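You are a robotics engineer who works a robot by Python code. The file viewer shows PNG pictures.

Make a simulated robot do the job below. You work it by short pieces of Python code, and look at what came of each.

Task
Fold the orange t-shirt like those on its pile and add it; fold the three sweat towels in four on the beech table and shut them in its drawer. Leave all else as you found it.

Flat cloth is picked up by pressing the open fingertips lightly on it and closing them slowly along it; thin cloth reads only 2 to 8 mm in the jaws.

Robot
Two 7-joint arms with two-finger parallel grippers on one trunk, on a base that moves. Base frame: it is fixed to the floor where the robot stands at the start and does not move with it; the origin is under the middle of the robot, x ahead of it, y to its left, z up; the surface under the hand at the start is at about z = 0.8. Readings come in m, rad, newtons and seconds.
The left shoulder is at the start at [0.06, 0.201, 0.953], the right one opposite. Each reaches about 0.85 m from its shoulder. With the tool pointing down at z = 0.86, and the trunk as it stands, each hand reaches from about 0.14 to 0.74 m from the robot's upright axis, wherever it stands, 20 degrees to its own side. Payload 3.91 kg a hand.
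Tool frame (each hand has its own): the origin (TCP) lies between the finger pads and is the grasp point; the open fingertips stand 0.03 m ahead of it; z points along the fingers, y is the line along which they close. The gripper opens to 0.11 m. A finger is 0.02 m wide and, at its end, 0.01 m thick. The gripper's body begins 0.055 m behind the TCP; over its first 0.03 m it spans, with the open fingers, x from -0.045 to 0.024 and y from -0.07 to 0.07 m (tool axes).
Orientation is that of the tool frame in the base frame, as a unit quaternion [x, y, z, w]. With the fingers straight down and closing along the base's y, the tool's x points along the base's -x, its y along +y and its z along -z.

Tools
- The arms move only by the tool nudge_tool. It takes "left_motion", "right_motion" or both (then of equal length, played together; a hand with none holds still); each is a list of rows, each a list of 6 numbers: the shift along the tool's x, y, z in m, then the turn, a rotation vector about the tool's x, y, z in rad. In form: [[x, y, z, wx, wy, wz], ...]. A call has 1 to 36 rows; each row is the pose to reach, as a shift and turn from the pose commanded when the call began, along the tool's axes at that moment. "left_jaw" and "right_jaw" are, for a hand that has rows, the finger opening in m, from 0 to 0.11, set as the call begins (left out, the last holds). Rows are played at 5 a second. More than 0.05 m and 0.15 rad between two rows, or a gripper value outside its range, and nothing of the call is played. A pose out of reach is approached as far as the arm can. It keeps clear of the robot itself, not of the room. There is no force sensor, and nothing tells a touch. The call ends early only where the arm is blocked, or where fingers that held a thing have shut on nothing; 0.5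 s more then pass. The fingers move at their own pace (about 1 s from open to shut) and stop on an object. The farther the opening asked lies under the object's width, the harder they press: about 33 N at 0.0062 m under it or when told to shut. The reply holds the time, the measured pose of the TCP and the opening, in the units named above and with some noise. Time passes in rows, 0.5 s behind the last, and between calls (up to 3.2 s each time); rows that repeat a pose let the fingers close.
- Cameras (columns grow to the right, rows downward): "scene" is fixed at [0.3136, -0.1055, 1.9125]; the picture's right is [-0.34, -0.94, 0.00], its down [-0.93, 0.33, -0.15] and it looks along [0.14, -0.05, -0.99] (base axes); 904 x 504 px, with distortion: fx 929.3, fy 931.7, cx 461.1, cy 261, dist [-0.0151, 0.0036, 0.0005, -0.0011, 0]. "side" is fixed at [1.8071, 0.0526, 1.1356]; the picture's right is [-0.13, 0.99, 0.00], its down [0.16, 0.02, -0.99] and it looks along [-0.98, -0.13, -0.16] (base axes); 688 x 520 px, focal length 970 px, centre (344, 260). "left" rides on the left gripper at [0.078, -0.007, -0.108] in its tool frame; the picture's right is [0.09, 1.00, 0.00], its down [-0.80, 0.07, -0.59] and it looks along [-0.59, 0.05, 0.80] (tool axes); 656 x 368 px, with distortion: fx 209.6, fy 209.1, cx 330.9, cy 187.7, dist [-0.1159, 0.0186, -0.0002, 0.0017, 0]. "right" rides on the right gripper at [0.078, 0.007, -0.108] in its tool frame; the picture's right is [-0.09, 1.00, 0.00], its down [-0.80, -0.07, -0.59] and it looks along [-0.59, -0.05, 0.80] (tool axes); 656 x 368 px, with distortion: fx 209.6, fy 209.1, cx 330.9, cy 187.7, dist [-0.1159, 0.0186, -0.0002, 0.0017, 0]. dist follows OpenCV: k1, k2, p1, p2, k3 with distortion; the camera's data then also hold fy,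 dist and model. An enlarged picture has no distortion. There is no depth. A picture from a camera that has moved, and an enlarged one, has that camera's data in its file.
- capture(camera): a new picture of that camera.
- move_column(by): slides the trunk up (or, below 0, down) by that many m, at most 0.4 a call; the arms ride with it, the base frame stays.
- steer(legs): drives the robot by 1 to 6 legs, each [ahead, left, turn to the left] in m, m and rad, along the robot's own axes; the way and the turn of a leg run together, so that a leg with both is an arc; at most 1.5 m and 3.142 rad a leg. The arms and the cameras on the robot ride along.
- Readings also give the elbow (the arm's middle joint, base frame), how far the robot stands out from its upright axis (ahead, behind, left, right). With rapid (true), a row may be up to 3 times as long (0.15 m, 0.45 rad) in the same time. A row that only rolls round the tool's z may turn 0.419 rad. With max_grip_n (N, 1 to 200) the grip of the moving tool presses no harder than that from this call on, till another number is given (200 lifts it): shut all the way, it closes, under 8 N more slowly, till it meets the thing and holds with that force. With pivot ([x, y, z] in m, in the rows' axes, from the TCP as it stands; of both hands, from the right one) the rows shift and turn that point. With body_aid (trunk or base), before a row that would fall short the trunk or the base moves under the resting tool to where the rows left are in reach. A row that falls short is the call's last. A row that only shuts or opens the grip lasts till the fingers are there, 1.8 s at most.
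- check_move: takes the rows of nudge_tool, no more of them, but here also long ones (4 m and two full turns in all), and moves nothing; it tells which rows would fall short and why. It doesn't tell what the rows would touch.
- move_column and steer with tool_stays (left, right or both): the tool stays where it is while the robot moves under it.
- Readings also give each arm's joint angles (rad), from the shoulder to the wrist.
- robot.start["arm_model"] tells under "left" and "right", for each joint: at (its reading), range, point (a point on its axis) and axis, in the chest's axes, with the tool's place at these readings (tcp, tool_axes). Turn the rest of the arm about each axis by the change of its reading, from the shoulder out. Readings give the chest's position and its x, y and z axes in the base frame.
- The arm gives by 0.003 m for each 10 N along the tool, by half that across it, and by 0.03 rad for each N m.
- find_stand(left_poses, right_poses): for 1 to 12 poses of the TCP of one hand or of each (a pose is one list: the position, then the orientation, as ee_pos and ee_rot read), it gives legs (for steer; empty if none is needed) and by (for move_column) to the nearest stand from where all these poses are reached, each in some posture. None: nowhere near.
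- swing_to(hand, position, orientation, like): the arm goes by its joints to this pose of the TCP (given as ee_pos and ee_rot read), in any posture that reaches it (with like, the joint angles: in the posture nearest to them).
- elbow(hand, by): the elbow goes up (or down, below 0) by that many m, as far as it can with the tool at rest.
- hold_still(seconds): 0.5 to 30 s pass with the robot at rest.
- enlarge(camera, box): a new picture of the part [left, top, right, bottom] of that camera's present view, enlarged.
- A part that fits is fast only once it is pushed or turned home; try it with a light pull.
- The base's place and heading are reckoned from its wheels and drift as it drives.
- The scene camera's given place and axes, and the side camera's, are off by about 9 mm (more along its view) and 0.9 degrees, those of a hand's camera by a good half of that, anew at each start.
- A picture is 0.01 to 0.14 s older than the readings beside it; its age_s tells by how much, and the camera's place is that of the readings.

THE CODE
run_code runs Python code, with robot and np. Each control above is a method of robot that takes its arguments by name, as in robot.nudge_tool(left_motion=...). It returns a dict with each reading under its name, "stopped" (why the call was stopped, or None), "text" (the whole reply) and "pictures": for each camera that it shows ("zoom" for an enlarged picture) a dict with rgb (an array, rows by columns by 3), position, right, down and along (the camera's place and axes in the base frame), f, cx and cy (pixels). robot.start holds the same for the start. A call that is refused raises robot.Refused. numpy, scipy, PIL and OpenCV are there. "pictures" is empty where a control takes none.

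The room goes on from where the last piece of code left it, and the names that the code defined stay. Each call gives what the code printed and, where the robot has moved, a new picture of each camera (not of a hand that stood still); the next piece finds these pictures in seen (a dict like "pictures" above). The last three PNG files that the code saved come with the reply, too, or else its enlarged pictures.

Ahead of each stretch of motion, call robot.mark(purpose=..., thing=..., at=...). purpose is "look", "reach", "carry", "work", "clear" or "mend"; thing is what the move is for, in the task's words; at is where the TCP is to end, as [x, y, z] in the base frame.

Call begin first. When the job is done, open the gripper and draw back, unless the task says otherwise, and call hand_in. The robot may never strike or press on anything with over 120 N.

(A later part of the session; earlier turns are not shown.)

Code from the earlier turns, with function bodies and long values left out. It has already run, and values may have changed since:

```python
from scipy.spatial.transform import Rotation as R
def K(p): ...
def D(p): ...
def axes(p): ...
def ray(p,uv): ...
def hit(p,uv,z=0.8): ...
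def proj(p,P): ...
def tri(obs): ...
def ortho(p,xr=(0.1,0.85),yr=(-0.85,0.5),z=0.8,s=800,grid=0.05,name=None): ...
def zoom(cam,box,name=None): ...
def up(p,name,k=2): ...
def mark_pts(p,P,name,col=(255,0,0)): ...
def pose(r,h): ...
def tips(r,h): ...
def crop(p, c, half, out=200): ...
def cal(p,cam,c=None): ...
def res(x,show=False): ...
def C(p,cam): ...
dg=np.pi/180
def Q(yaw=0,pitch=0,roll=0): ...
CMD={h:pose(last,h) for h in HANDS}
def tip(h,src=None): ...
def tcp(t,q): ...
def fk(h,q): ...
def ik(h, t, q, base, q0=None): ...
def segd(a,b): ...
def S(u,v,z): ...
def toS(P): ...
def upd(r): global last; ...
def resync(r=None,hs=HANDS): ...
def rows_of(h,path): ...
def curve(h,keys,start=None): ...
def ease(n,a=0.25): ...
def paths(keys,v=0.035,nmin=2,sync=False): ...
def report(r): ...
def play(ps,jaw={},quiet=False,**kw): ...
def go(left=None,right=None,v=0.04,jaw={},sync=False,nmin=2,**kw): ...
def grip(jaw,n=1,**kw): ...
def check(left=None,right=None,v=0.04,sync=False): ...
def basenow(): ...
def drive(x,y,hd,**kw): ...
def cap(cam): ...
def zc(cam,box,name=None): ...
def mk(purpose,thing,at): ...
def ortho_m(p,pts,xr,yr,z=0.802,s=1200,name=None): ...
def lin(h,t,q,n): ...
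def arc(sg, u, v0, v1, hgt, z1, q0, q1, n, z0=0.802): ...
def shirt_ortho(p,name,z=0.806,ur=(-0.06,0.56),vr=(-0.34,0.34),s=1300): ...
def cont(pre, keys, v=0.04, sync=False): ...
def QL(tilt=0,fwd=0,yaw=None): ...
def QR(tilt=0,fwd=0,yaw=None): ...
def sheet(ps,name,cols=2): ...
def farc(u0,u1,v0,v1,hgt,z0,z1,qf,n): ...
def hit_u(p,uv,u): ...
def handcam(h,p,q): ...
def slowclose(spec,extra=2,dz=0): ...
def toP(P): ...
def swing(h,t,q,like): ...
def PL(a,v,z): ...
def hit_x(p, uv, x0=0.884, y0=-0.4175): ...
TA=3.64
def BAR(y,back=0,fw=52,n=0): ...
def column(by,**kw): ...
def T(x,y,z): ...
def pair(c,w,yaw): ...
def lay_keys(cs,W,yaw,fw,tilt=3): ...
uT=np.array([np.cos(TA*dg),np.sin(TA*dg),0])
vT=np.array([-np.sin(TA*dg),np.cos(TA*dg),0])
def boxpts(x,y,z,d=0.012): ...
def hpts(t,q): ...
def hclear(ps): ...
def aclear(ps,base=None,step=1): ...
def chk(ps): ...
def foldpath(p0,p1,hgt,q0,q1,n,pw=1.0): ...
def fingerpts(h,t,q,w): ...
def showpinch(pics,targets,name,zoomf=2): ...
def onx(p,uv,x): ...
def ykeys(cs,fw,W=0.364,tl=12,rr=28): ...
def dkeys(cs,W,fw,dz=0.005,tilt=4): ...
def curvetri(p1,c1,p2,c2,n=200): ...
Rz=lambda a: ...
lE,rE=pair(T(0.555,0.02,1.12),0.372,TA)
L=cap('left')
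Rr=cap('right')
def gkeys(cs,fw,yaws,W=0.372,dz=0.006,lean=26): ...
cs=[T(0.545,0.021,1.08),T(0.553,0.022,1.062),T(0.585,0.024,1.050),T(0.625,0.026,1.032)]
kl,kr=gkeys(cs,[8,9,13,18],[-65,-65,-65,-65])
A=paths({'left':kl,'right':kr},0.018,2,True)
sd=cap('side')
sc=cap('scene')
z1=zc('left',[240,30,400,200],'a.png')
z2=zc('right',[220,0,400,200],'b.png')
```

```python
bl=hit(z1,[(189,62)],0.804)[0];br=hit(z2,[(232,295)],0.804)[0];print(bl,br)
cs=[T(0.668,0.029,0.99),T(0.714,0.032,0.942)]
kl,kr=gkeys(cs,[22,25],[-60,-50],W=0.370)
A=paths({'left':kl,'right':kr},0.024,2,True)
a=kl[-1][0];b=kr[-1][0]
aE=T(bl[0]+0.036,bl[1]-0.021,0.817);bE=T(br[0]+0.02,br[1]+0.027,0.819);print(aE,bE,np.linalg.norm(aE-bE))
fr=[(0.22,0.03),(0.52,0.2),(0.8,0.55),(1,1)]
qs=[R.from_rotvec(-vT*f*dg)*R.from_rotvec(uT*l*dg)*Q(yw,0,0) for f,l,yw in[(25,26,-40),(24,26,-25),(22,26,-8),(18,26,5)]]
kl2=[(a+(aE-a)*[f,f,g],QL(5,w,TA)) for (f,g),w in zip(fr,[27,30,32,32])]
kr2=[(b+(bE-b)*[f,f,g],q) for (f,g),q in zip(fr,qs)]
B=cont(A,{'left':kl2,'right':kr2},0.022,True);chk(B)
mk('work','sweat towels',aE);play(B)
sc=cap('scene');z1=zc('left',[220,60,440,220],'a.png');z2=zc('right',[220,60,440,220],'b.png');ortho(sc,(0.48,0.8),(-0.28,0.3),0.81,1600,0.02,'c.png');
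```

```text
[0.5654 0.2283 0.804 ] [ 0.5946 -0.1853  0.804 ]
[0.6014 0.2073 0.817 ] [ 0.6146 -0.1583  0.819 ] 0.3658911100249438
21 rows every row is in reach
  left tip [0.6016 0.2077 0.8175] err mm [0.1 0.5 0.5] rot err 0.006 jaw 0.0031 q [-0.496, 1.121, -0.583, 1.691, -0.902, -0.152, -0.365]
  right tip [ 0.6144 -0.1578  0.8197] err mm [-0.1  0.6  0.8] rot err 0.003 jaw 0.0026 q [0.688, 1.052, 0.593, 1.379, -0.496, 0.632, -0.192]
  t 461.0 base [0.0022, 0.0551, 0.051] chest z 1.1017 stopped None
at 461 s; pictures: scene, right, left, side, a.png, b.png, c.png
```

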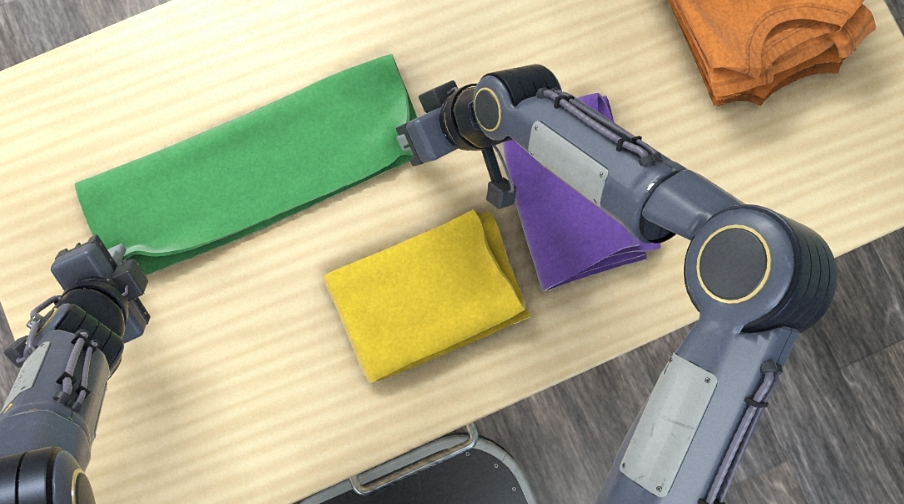

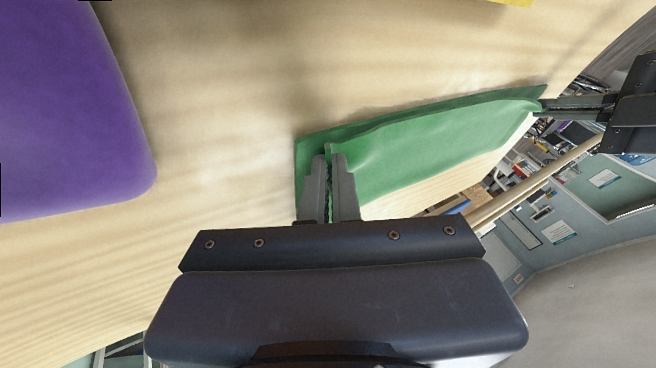

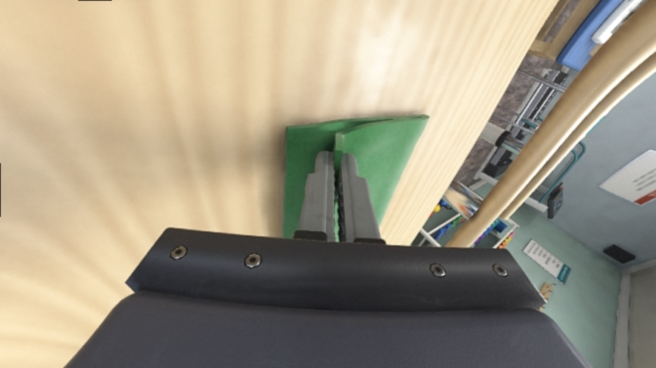

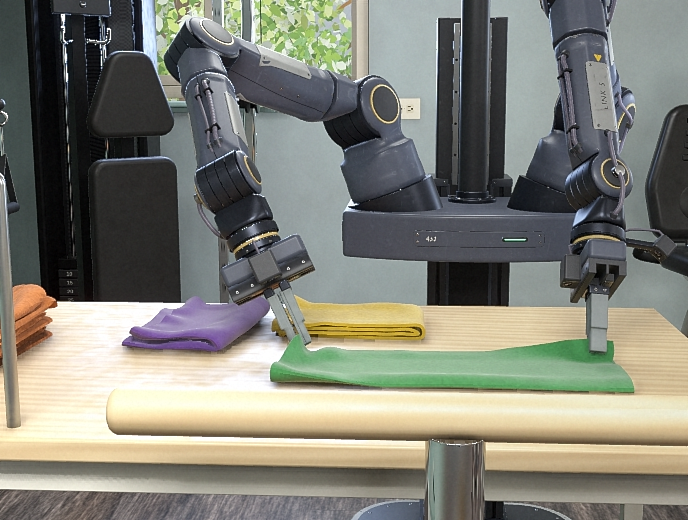

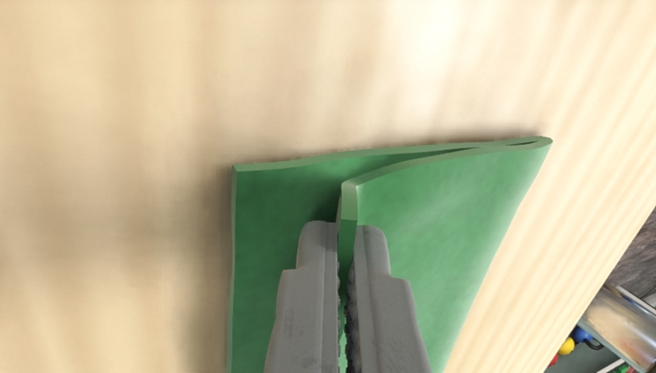

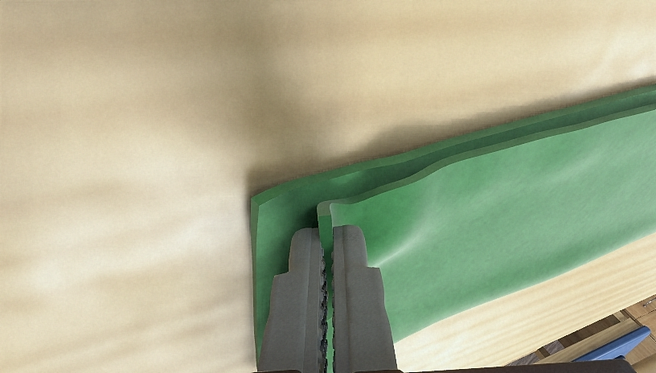

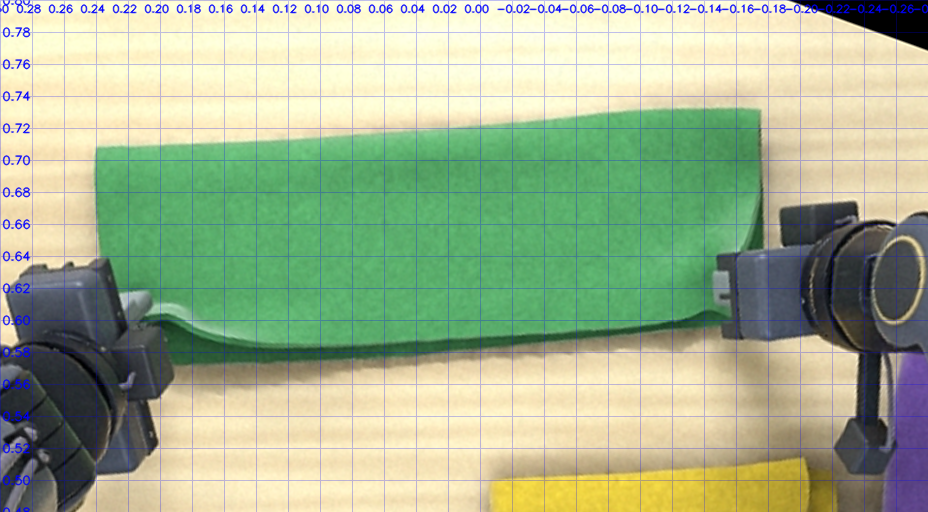

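```python
a=tip('left');b=tip('right');qb=CMD['right'][1]
mk('clear','sweat towels',a+[-0.05,0,0.04])
kl=[(a+[-0.008,0,0.003],QL(5,32,TA)),(a+[-0.024,0,0.003],QL(4,25,TA)),(a+[-0.044,0,0.007],QL(3,16,TA)),(a+[-0.054,0.004,0.035],QL(3,10,TA))]
kr=[(b+[-0.007,-0.002,0.004],qb),(b+[-0.009,-0.014,0.002],Q(5,12,18)),(b+[-0.010,-0.03,0.006],Q(5,8,11)),(b+[-0.004,-0.034,0.035],Q(5,5,7))]
S1=paths({'left':kl,'right':kr},0.014,2,True)
qg0=(2,3,6);pg=T(0.660,-0.163,0.802)
L2=cont({'left':S1['left']},{'left':[(T(0.47,0.25,0.91),QL(3,8,TA)),(T(0.38,0.29,0.93),QL(3,5,TA))]},0.035)['left']
R2=cont({'right':S1['right']},{'right':[(pg+[0,0,0.05],Q(*qg0))]},0.02)['right']
chk({'left':L2,'right':R2})
play(S1,{'left':0.032,'right':0.03},max_grip_n=200,quiet=True)
mk('reach','sweat towels',pg)
n=len(S1['left']);play({'left':L2[n:],'right':R2[n:]},{'right':0.042})
Rr=cap('right');showpinch([Rr],[(pg,Q(*qg0),0.042)],'a.png');sc=cap('scene');ortho(sc,(0.48,0.8),(-0.28,0.3),0.81,1600,0.02,'c.png');z2=zc('right',[270,40,490,220],'b.png')
```

```text
18 rows every row is in reach
  left tip [0.38   0.2912 0.9297] err mm [-0.1  1.2 -0.3] rot err 0.002 jaw 0.0319 q [0.25, 0.368, 0.284, 2.14, -0.677, 0.668, -1.019]
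  right tip [ 0.6594 -0.1615  0.8529] err mm [-0.5  1.6  0.9] rot err 0.003 jaw 0.0416 q [0.276, 1.101, 0.323, 0.977, -0.607, 1.072, 0.161]
  t 465.4 base [0.0022, 0.0551, 0.051] chest z 1.1015 stopped None
at 465 s; pictures: scene, right, left, side, a.png, c.png, b.png
```

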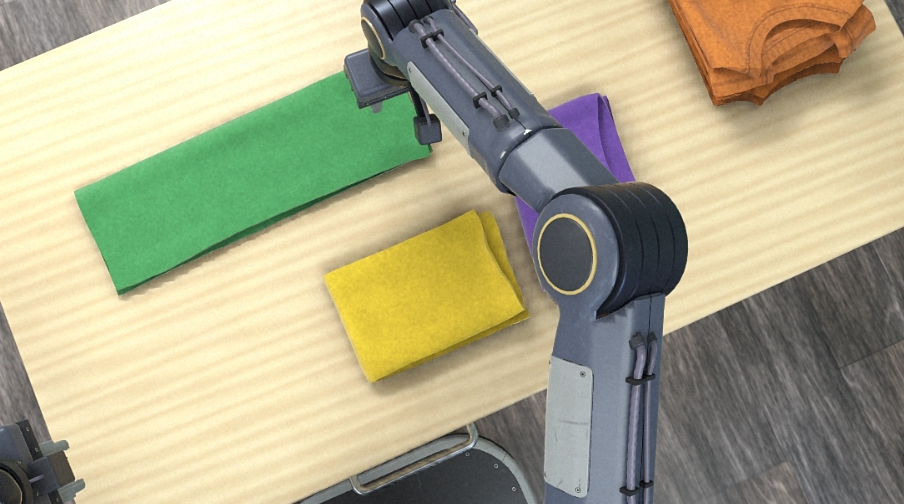

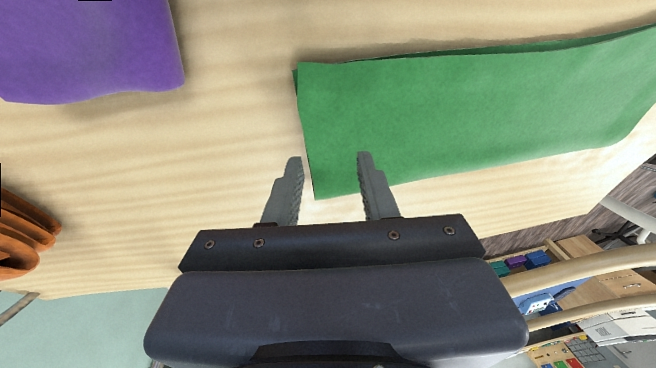

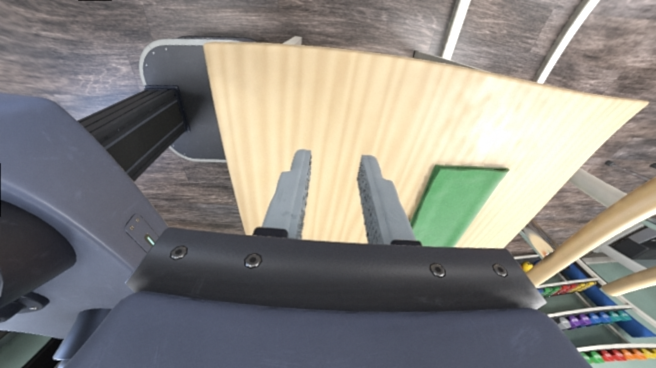

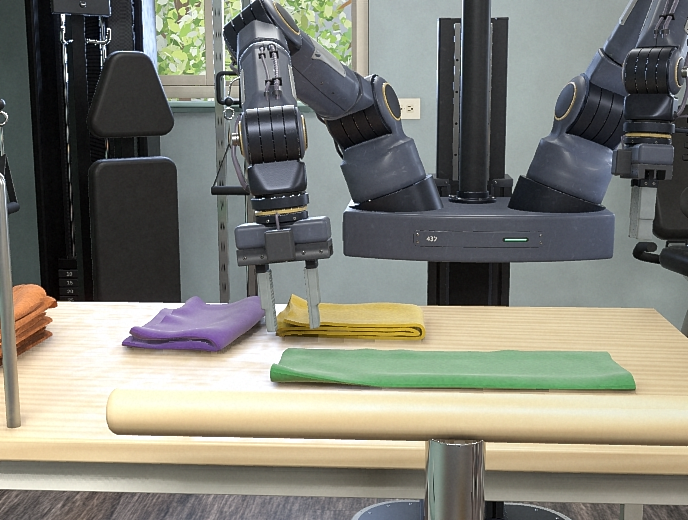

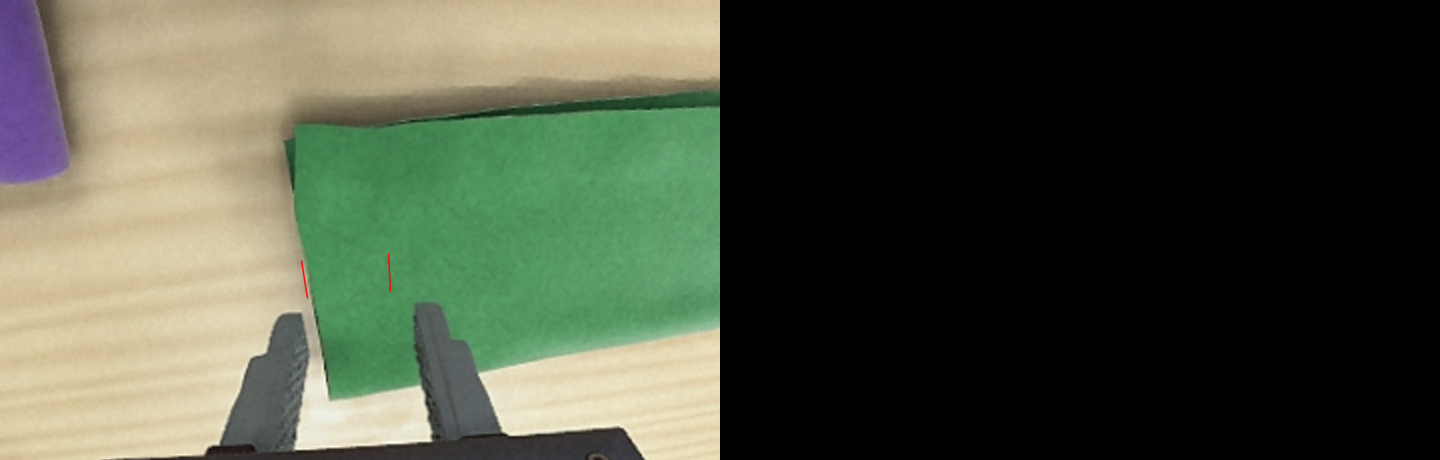

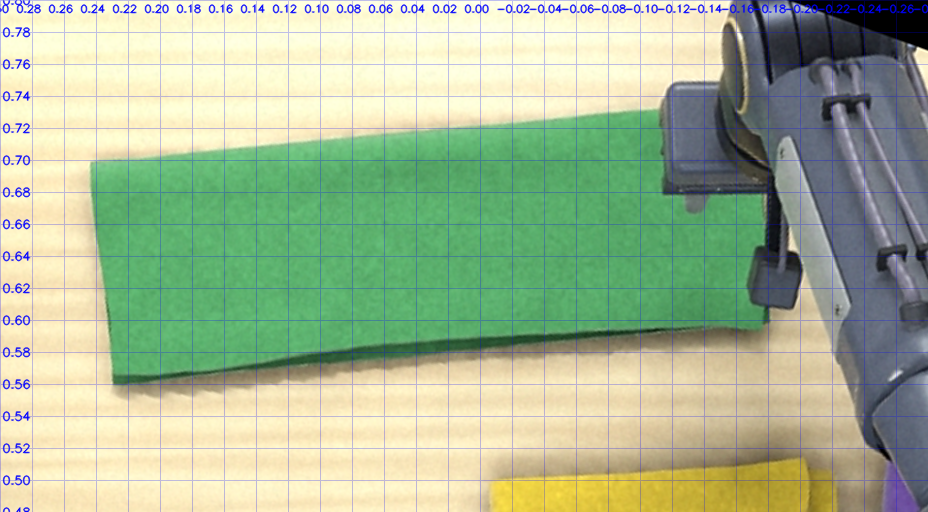

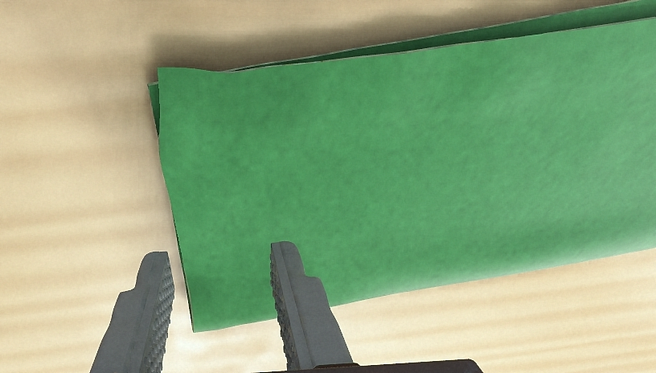

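```python
pg=T(0.659,-0.164,0.8022);qg0=(2,5,6)
F={'right':foldpath(pg+[0,0.014,0],T(0.630,0.19,0.824),0.148,qg0,(6,17,-14),22)}
chk({'right':[(pg,Q(*qg0))]+F['right']})
mk('reach','sweat towels',pg)
go(right=[(pg,Q(*qg0))],v=0.016,quiet=True)
slowclose({'right':([0,0.015,0],0.035)})
z2=zc('right',[230,60,430,230],'a.png');z1=zc('side',[230,320,370,410],'b.png')
```

```text
23 rows every row is in reach
  left tip [0.3801 0.2912 0.9295] err mm [ 0.1  1.2 -0.5] rot err 0.001 jaw 0.0319 q [0.248, 0.372, 0.283, 2.138, -0.677, 0.67, -1.019]
  right tip [ 0.6593 -0.1491  0.8057] err mm [ 0.2 -0.1  3.5] rot err 0.005 jaw 0.0141 q [0.276, 1.166, 0.286, 1.019, -0.628, 0.925, 0.197]
  t 471.7 base [0.0022, 0.0552, 0.051] chest z 1.1016 stopped None
at 472 s; pictures: scene, right, side, a.png, b.png
```

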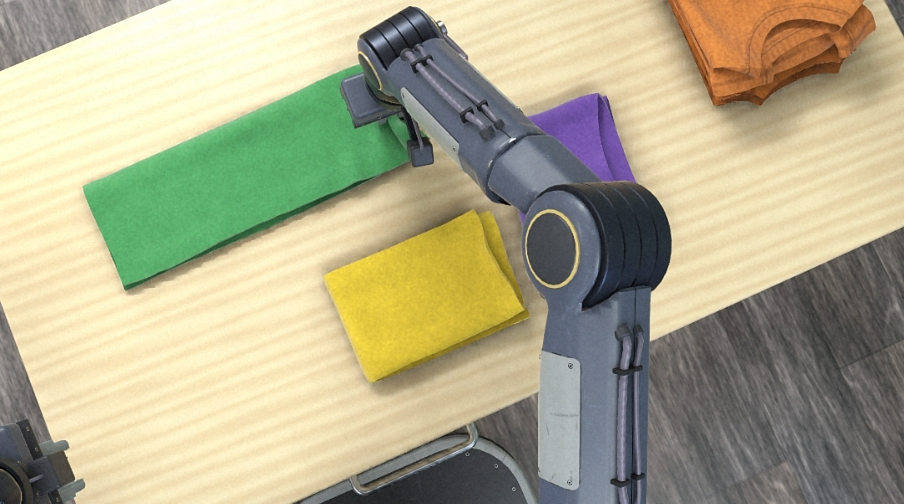

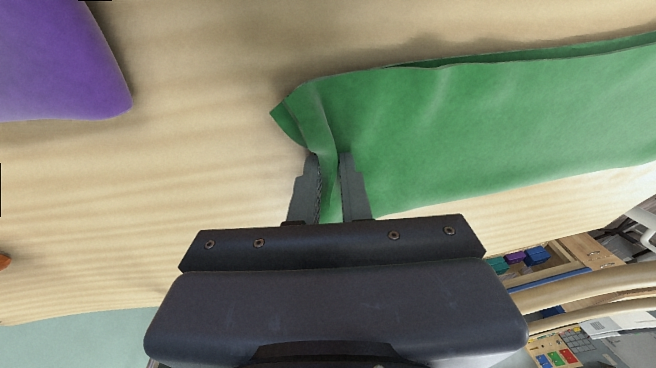

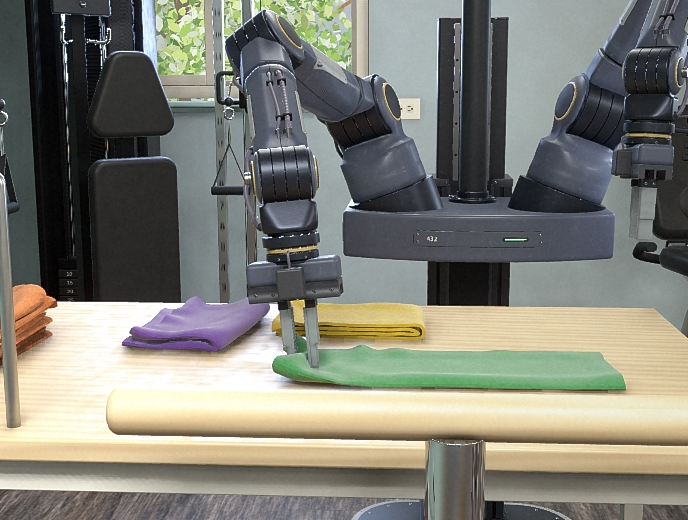

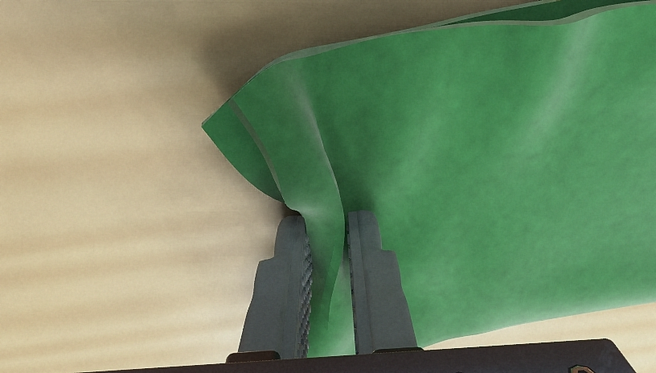

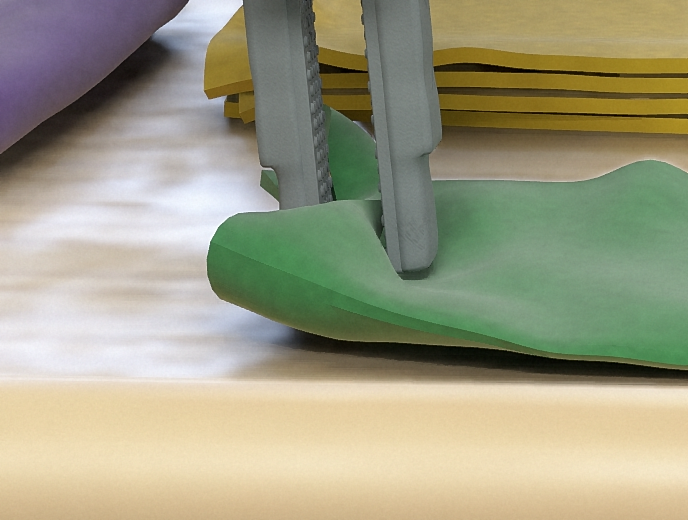

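```python
sc=C(seen['scene'],'scene');cr=hit(sc,[(83,186),(125,289)],0.808);print(cr)
e=T(cr[:,0].mean()-0.001,cr[:,1].mean()-0.003-0.036,0.824)
mk('work','sweat towels',e)
r=play({'right':[(tip('right')+[0,0,0.0015],CMD['right'][1])]},{'right':0},max_grip_n=25)
F={'right':foldpath(tip('right'),e,0.148,qg0,(6,16,-15),22)}
if r['right_grip_width']>0.005: play(F)
z2=zc('right',[160,30,460,240],'a.png');z1=zc('side',[430,300,650,410],'b.png');sc=cap('scene');ortho(sc,(0.5,0.78),(-0.03,0.3),0.815,2400,0.02,'c.png');
```

```text
[[0.7016 0.2317 0.808 ]
 [0.5643 0.2203 0.808 ]]
  left tip [0.38   0.2914 0.9296] err mm [ 0.   1.4 -0.4] rot err 0.001 jaw 0.0319 q [0.248, 0.372, 0.284, 2.138, -0.677, 0.67, -1.019]
  right tip [ 0.6589 -0.1476  0.8073] err mm [-0.2  1.4  3.6] rot err 0.006 jaw 0.0097 q [0.274, 1.162, 0.286, 1.025, -0.627, 0.925, 0.199]
  t 472.2 base [0.0022, 0.0552, 0.051] chest z 1.1016 stopped None
  left tip [0.38   0.2922 0.9293] err mm [ 0.   2.2 -0.7] rot err 0.002 jaw 0.0319 q [0.248, 0.372, 0.283, 2.138, -0.679, 0.67, -1.018]
  right tip [0.6315 0.1899 0.8243] err mm [-0.5  3.   0.2] rot err 0.006 jaw 0.009 q [-0.532, 1.583, 0.093, 0.579, -0.836, 1.185, 0.881]
  t 477.0 base [0.0022, 0.0551, 0.051] chest z 1.1017 stopped None
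at 477 s; pictures: scene, right, side, a.png, b.png, c.png
```

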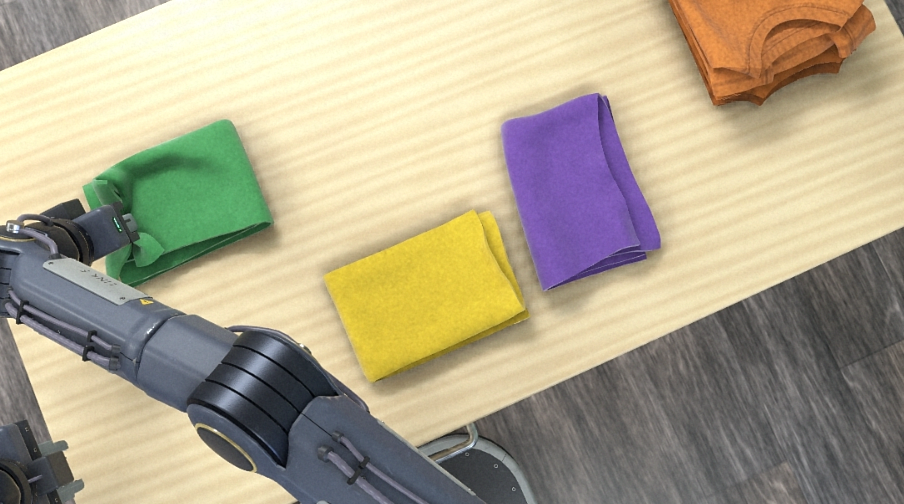

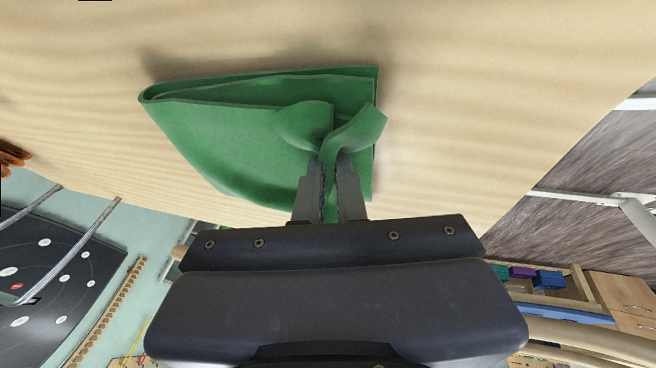

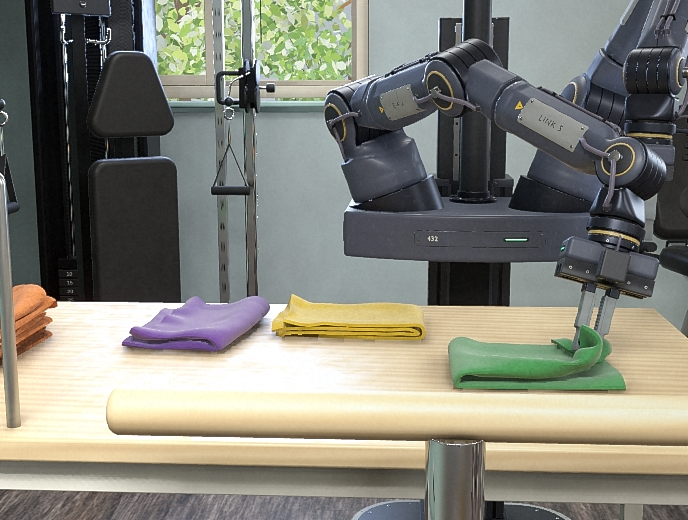

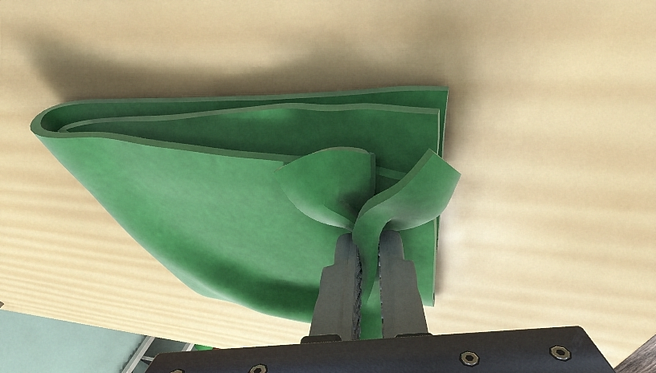

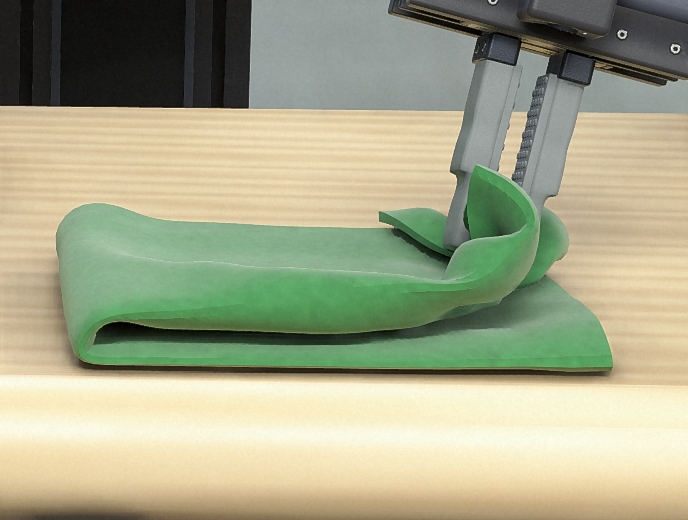

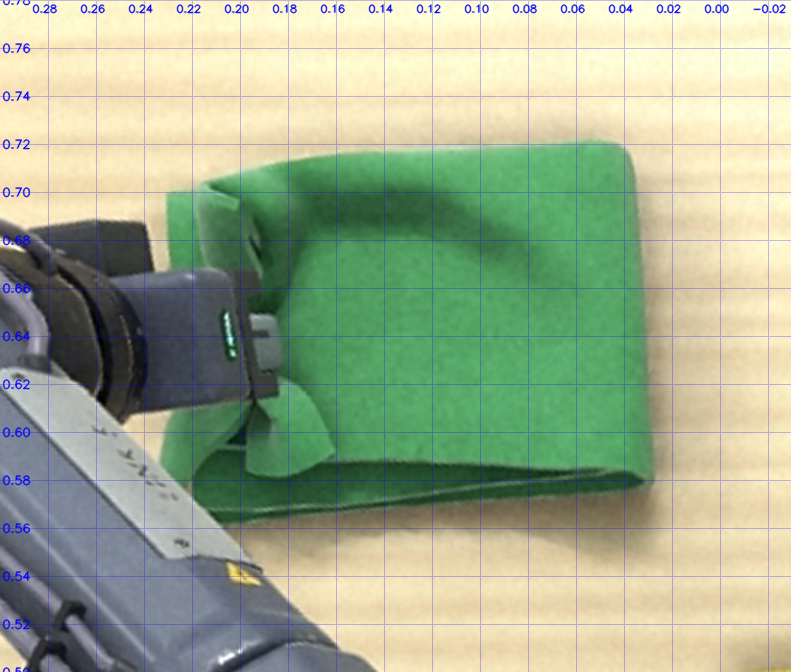

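```python
b=tip('right')
mk('work','sweat towels',b+[-0.013,0,0])
go(right=[(b+[-0.013,0.001,0.001],Q(7,13,-14))],v=0.012,quiet=True)
b=tip('right')
kr=[(b+[0,-0.001,0.003],Q(7,13,-12)),(b+[-0.005,0.013,0.001],Q(7,12,-8)),(b+[-0.012,0.034,0.002],Q(7,11,-3)),(b+[-0.015,0.046,0.014],Q(7,11,0)),(b+[-0.015,0.044,0.045],Q(7,11,2))]
mk('clear','sweat towels',kr[-1][0])
go(right=kr,v=0.012,jaw={'right':0.03},max_grip_n=200)
z2=zc('right',[110,30,410,240],'a.png');z1=zc('side',[430,300,650,410],'b.png');sc=cap('scene');ortho(sc,(0.5,0.78),(-0.03,0.3),0.815,2400,0.02,'c.png');
```

```text
left tip [0.3802 0.2921 0.9293] err mm [ 0.2  2.1 -0.7] rot err 0.002 jaw 0.0319 q [0.248, 0.372, 0.283, 2.138, -0.679, 0.668, -1.018]
  right tip [0.6041 0.2327 0.8703] err mm [0.2 1.  0.3] rot err 0.009 jaw 0.0299 q [-0.457, 1.414, 0.281, 0.754, -0.738, 1.086, 0.789]
  t 481.1 base [0.0022, 0.0551, 0.051] chest z 1.102 stopped None
at 481 s; pictures: scene, right, side, a.png, b.png, c.png
```

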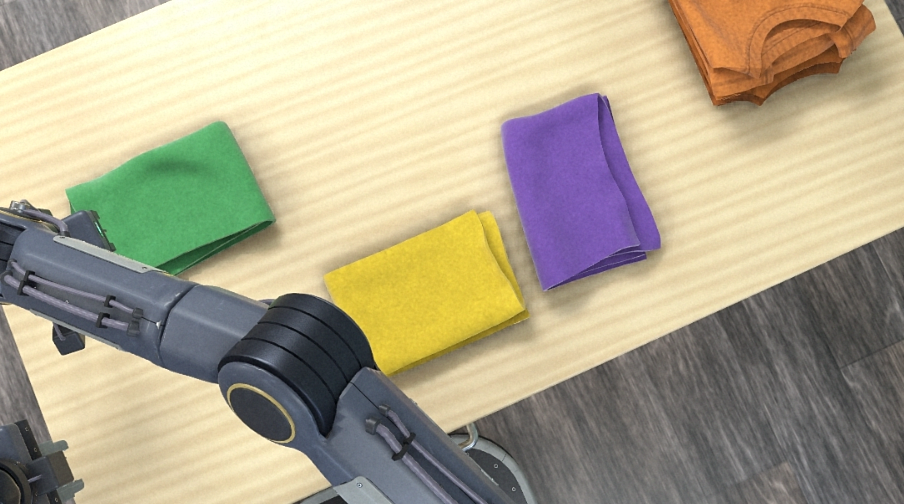

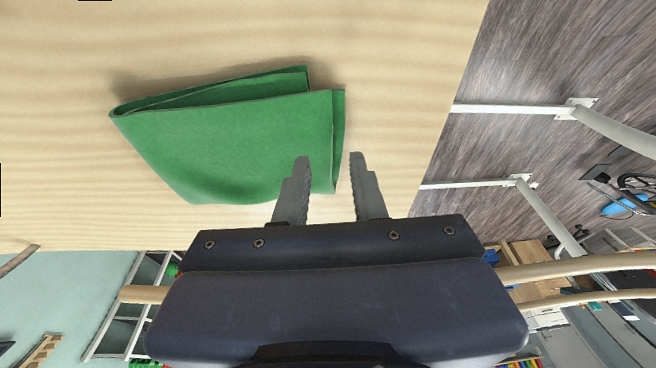

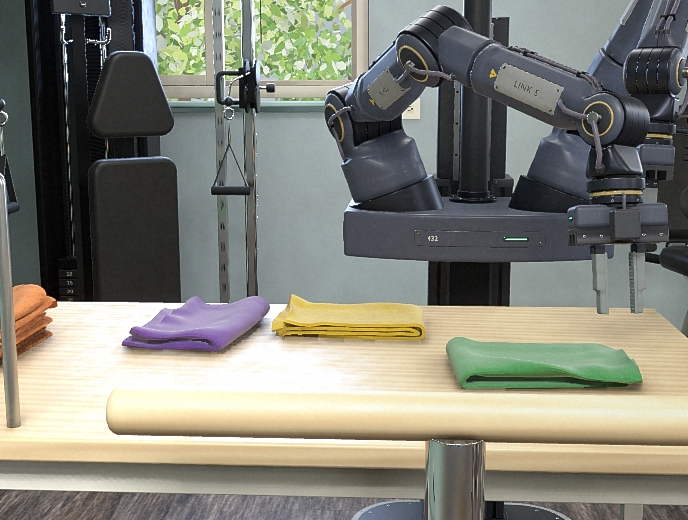

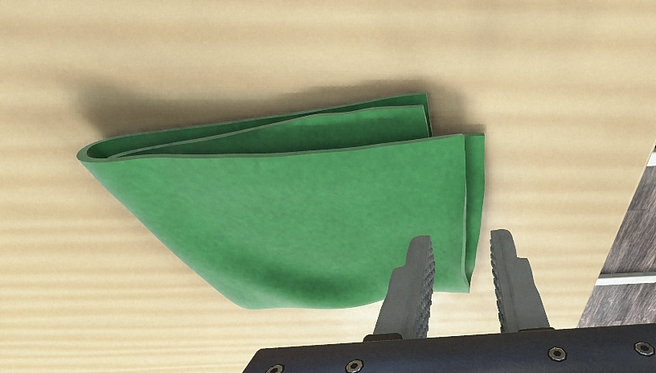

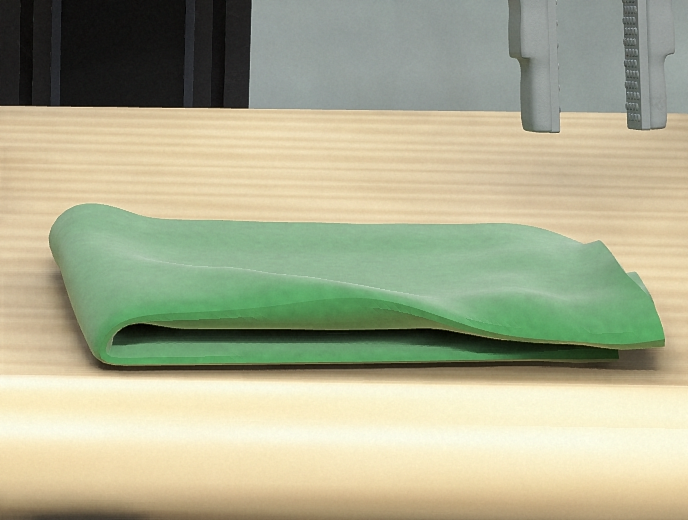

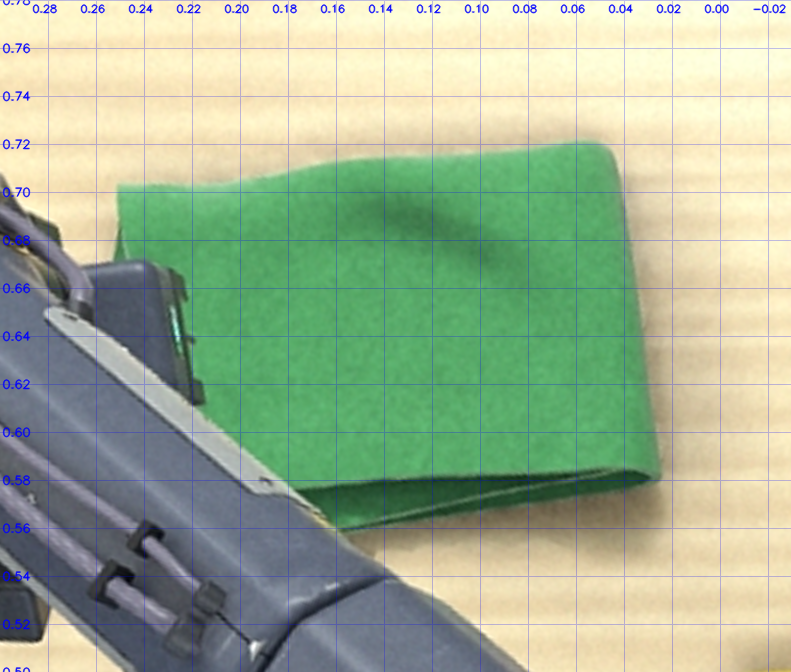

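```python
print('near-left L1',hit(z2,[(427,94)],0.804),'L2',hit(z2,[(424,106)],0.81),'L3',hit(z2,[(484,134)],0.812),'L4',hit(z2,[(464,134)],0.82))
print('far-left top',tri([(z2,(469,292)),(z1,(665,346))]),'far-left low',hit(z1,[(618,357)],0.804))
print('fold near',hit(z2,[(80,155)],0.82),'fold far',hit(z2,[(240,307)],0.815),hit(sc,[(274,222),(222,122)],0.818))
z3=zc('scene',[490,80,690,300],'a.png');z4=zc('scene',[310,190,550,390],'b.png');z5=zc('side',[110,280,290,370],'c.png')
```

```text
near-left L1 [[0.55   0.2145 0.804 ]] L2 [[0.5541 0.2129 0.81  ]] L3 [[0.5673 0.2467 0.812 ]] L4 [[0.5644 0.2346 0.82  ]]
far-left top (array([0.7067, 0.2468, 0.8119]), [array([1.3, 0.3]), array([-3.6,  0.8])]) far-left low [[0.6953 0.2336 0.804 ]]
fold near [[0.5799 0.0263 0.82  ]] fold far [[0.7194 0.042  0.815 ]] [[0.5783 0.0269 0.818 ]
 [0.7167 0.0476 0.818 ]]
at 481 s; pictures: a.png, b.png, c.png
```

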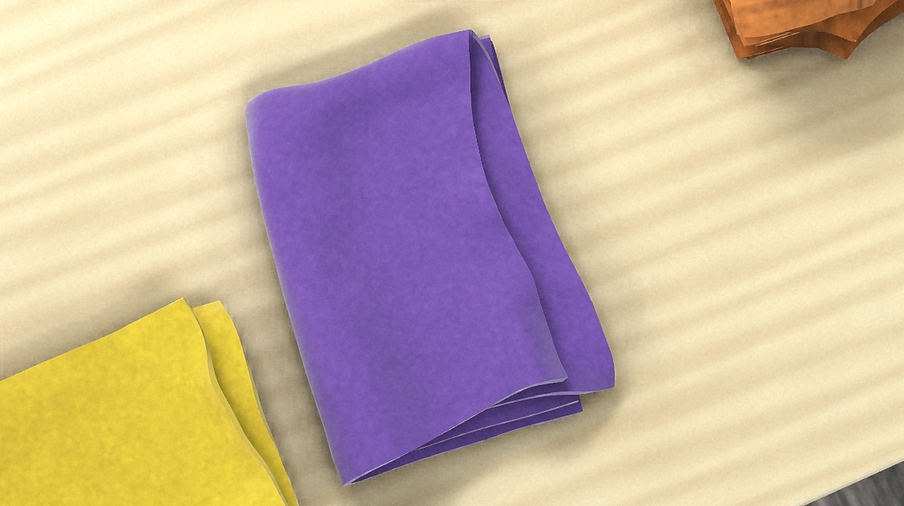

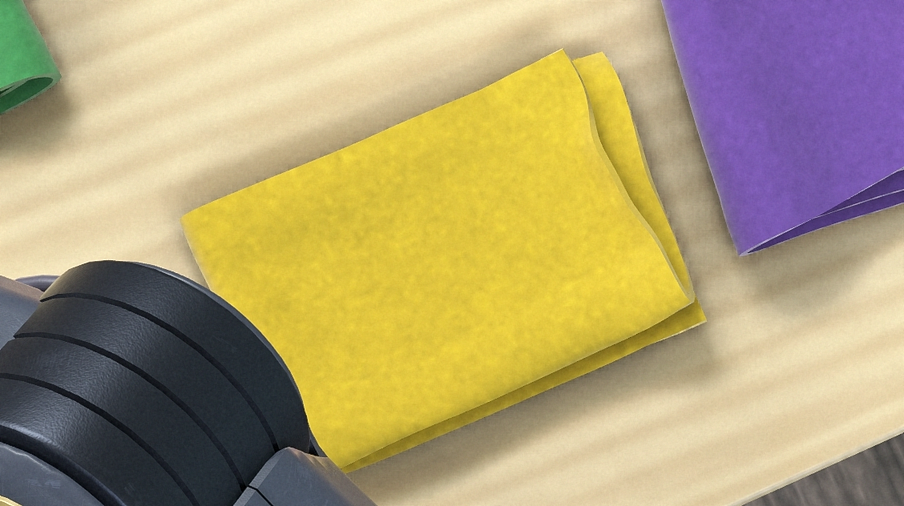

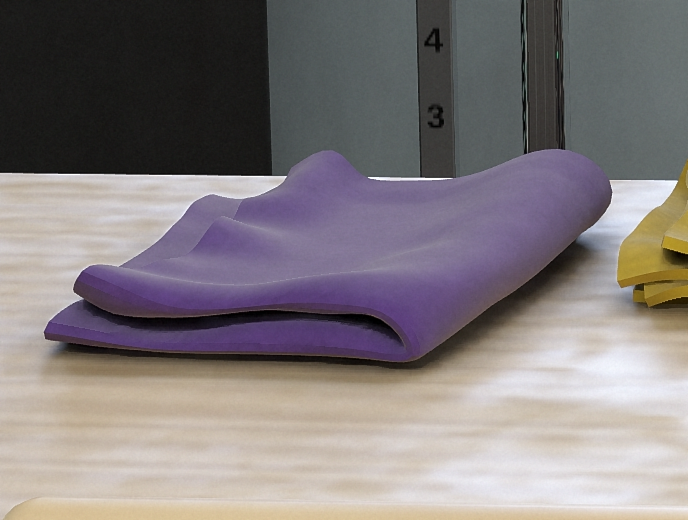

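```python
e8=T(-np.sin(8*dg),np.cos(8*dg),0)
pk=T(0.647,0.0315,0)+e8*(0.026-0.004)+[0,0,0.8065];qk=Q(8,3,12)
mk('reach','sweat towels',pk)
go(right=[(T(0.63,0.12,0.878),Q(8,6,8)),(pk+[0,-0.004,0.055],qk)],v=0.035,jaw={'right':0.052})
Rr=cap('right');showpinch([Rr],[(pk,qk,0.052)],'a.png');z1=zc('side',[400,290,620,410],'b.png')
print(hit(Rr,[(330,100)],0.818))
```

```text
left tip [0.3802 0.2916 0.9294] err mm [ 0.2  1.6 -0.6] rot err 0.001 jaw 0.0319 q [0.248, 0.374, 0.283, 2.14, -0.681, 0.667, -1.018]
  right tip [0.6438 0.0501 0.862 ] err mm [-0.1  0.9  0.5] rot err 0.003 jaw 0.0519 q [0.002, 1.239, 0.419, 0.935, -0.621, 1.072, 0.367]
  t 483.6 base [0.0022, 0.0551, 0.051] chest z 1.1024 stopped None
[[0.6057 0.0568 0.818 ]]
at 484 s; pictures: scene, right, side, a.png, b.png
```

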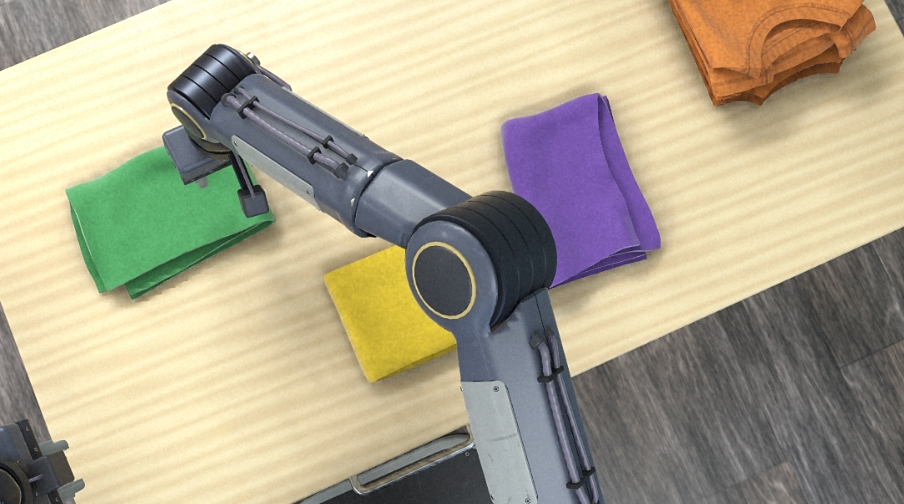

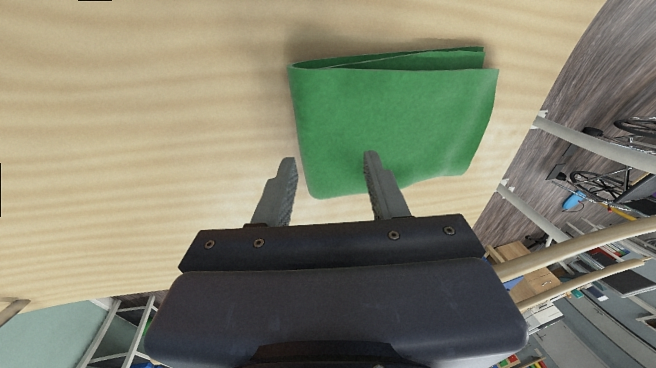

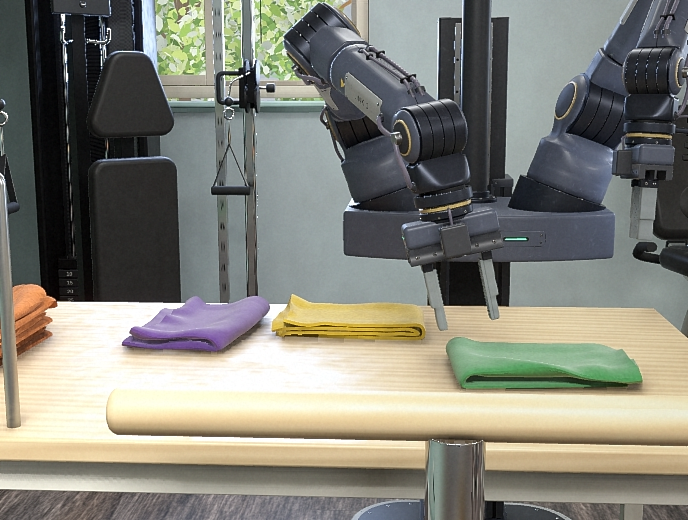

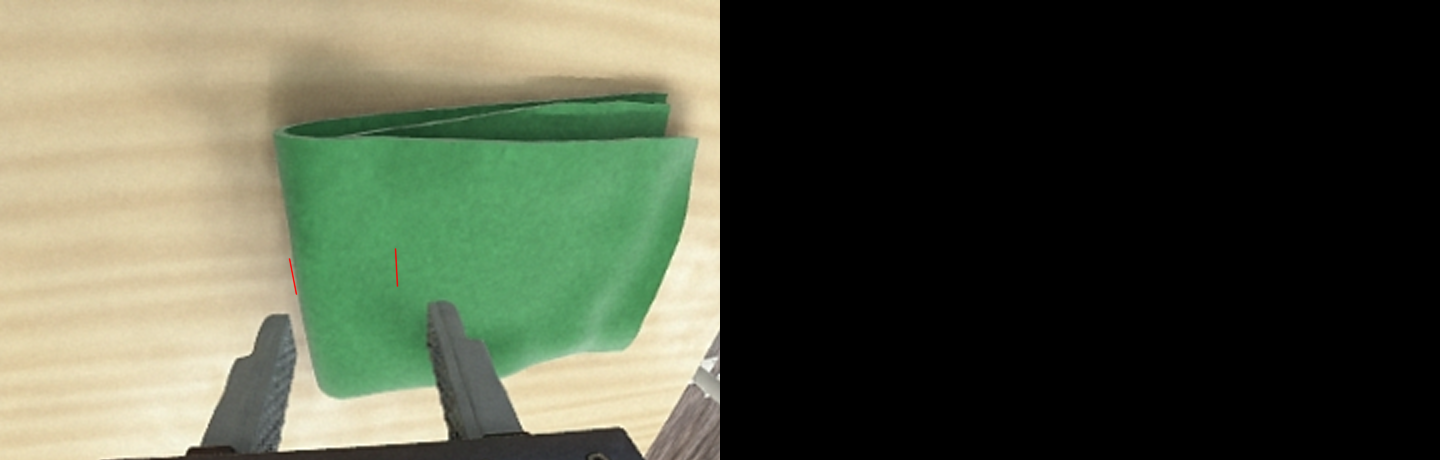

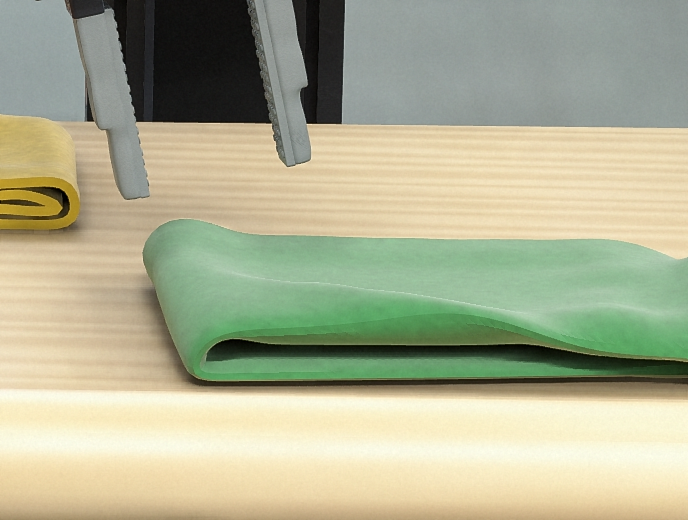

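```python
pk=pk+T(-0.002,-0.001,0)
go(right=[(pk,qk)],v=0.016,quiet=True)
slowclose({'right':(e8*0.012+[0,0,0.001],0.038)})
z2=zc('right',[230,50,430,230],'a.png');z1=zc('side',[420,310,580,410],'b.png')
```

```text
left tip [0.3801 0.2915 0.9294] err mm [ 0.1  1.5 -0.6] rot err 0.001 jaw 0.0319 q [0.248, 0.374, 0.283, 2.138, -0.681, 0.668, -1.018]
  right tip [0.6409 0.0643 0.8106] err mm [0.6 0.2 3.1] rot err 0.004 jaw 0.0183 q [-0.007, 1.339, 0.382, 0.909, -0.628, 0.986, 0.374]
  t 490.0 base [0.0022, 0.0551, 0.051] chest z 1.1024 stopped None
at 490 s; pictures: scene, right, side, a.png, b.png
```

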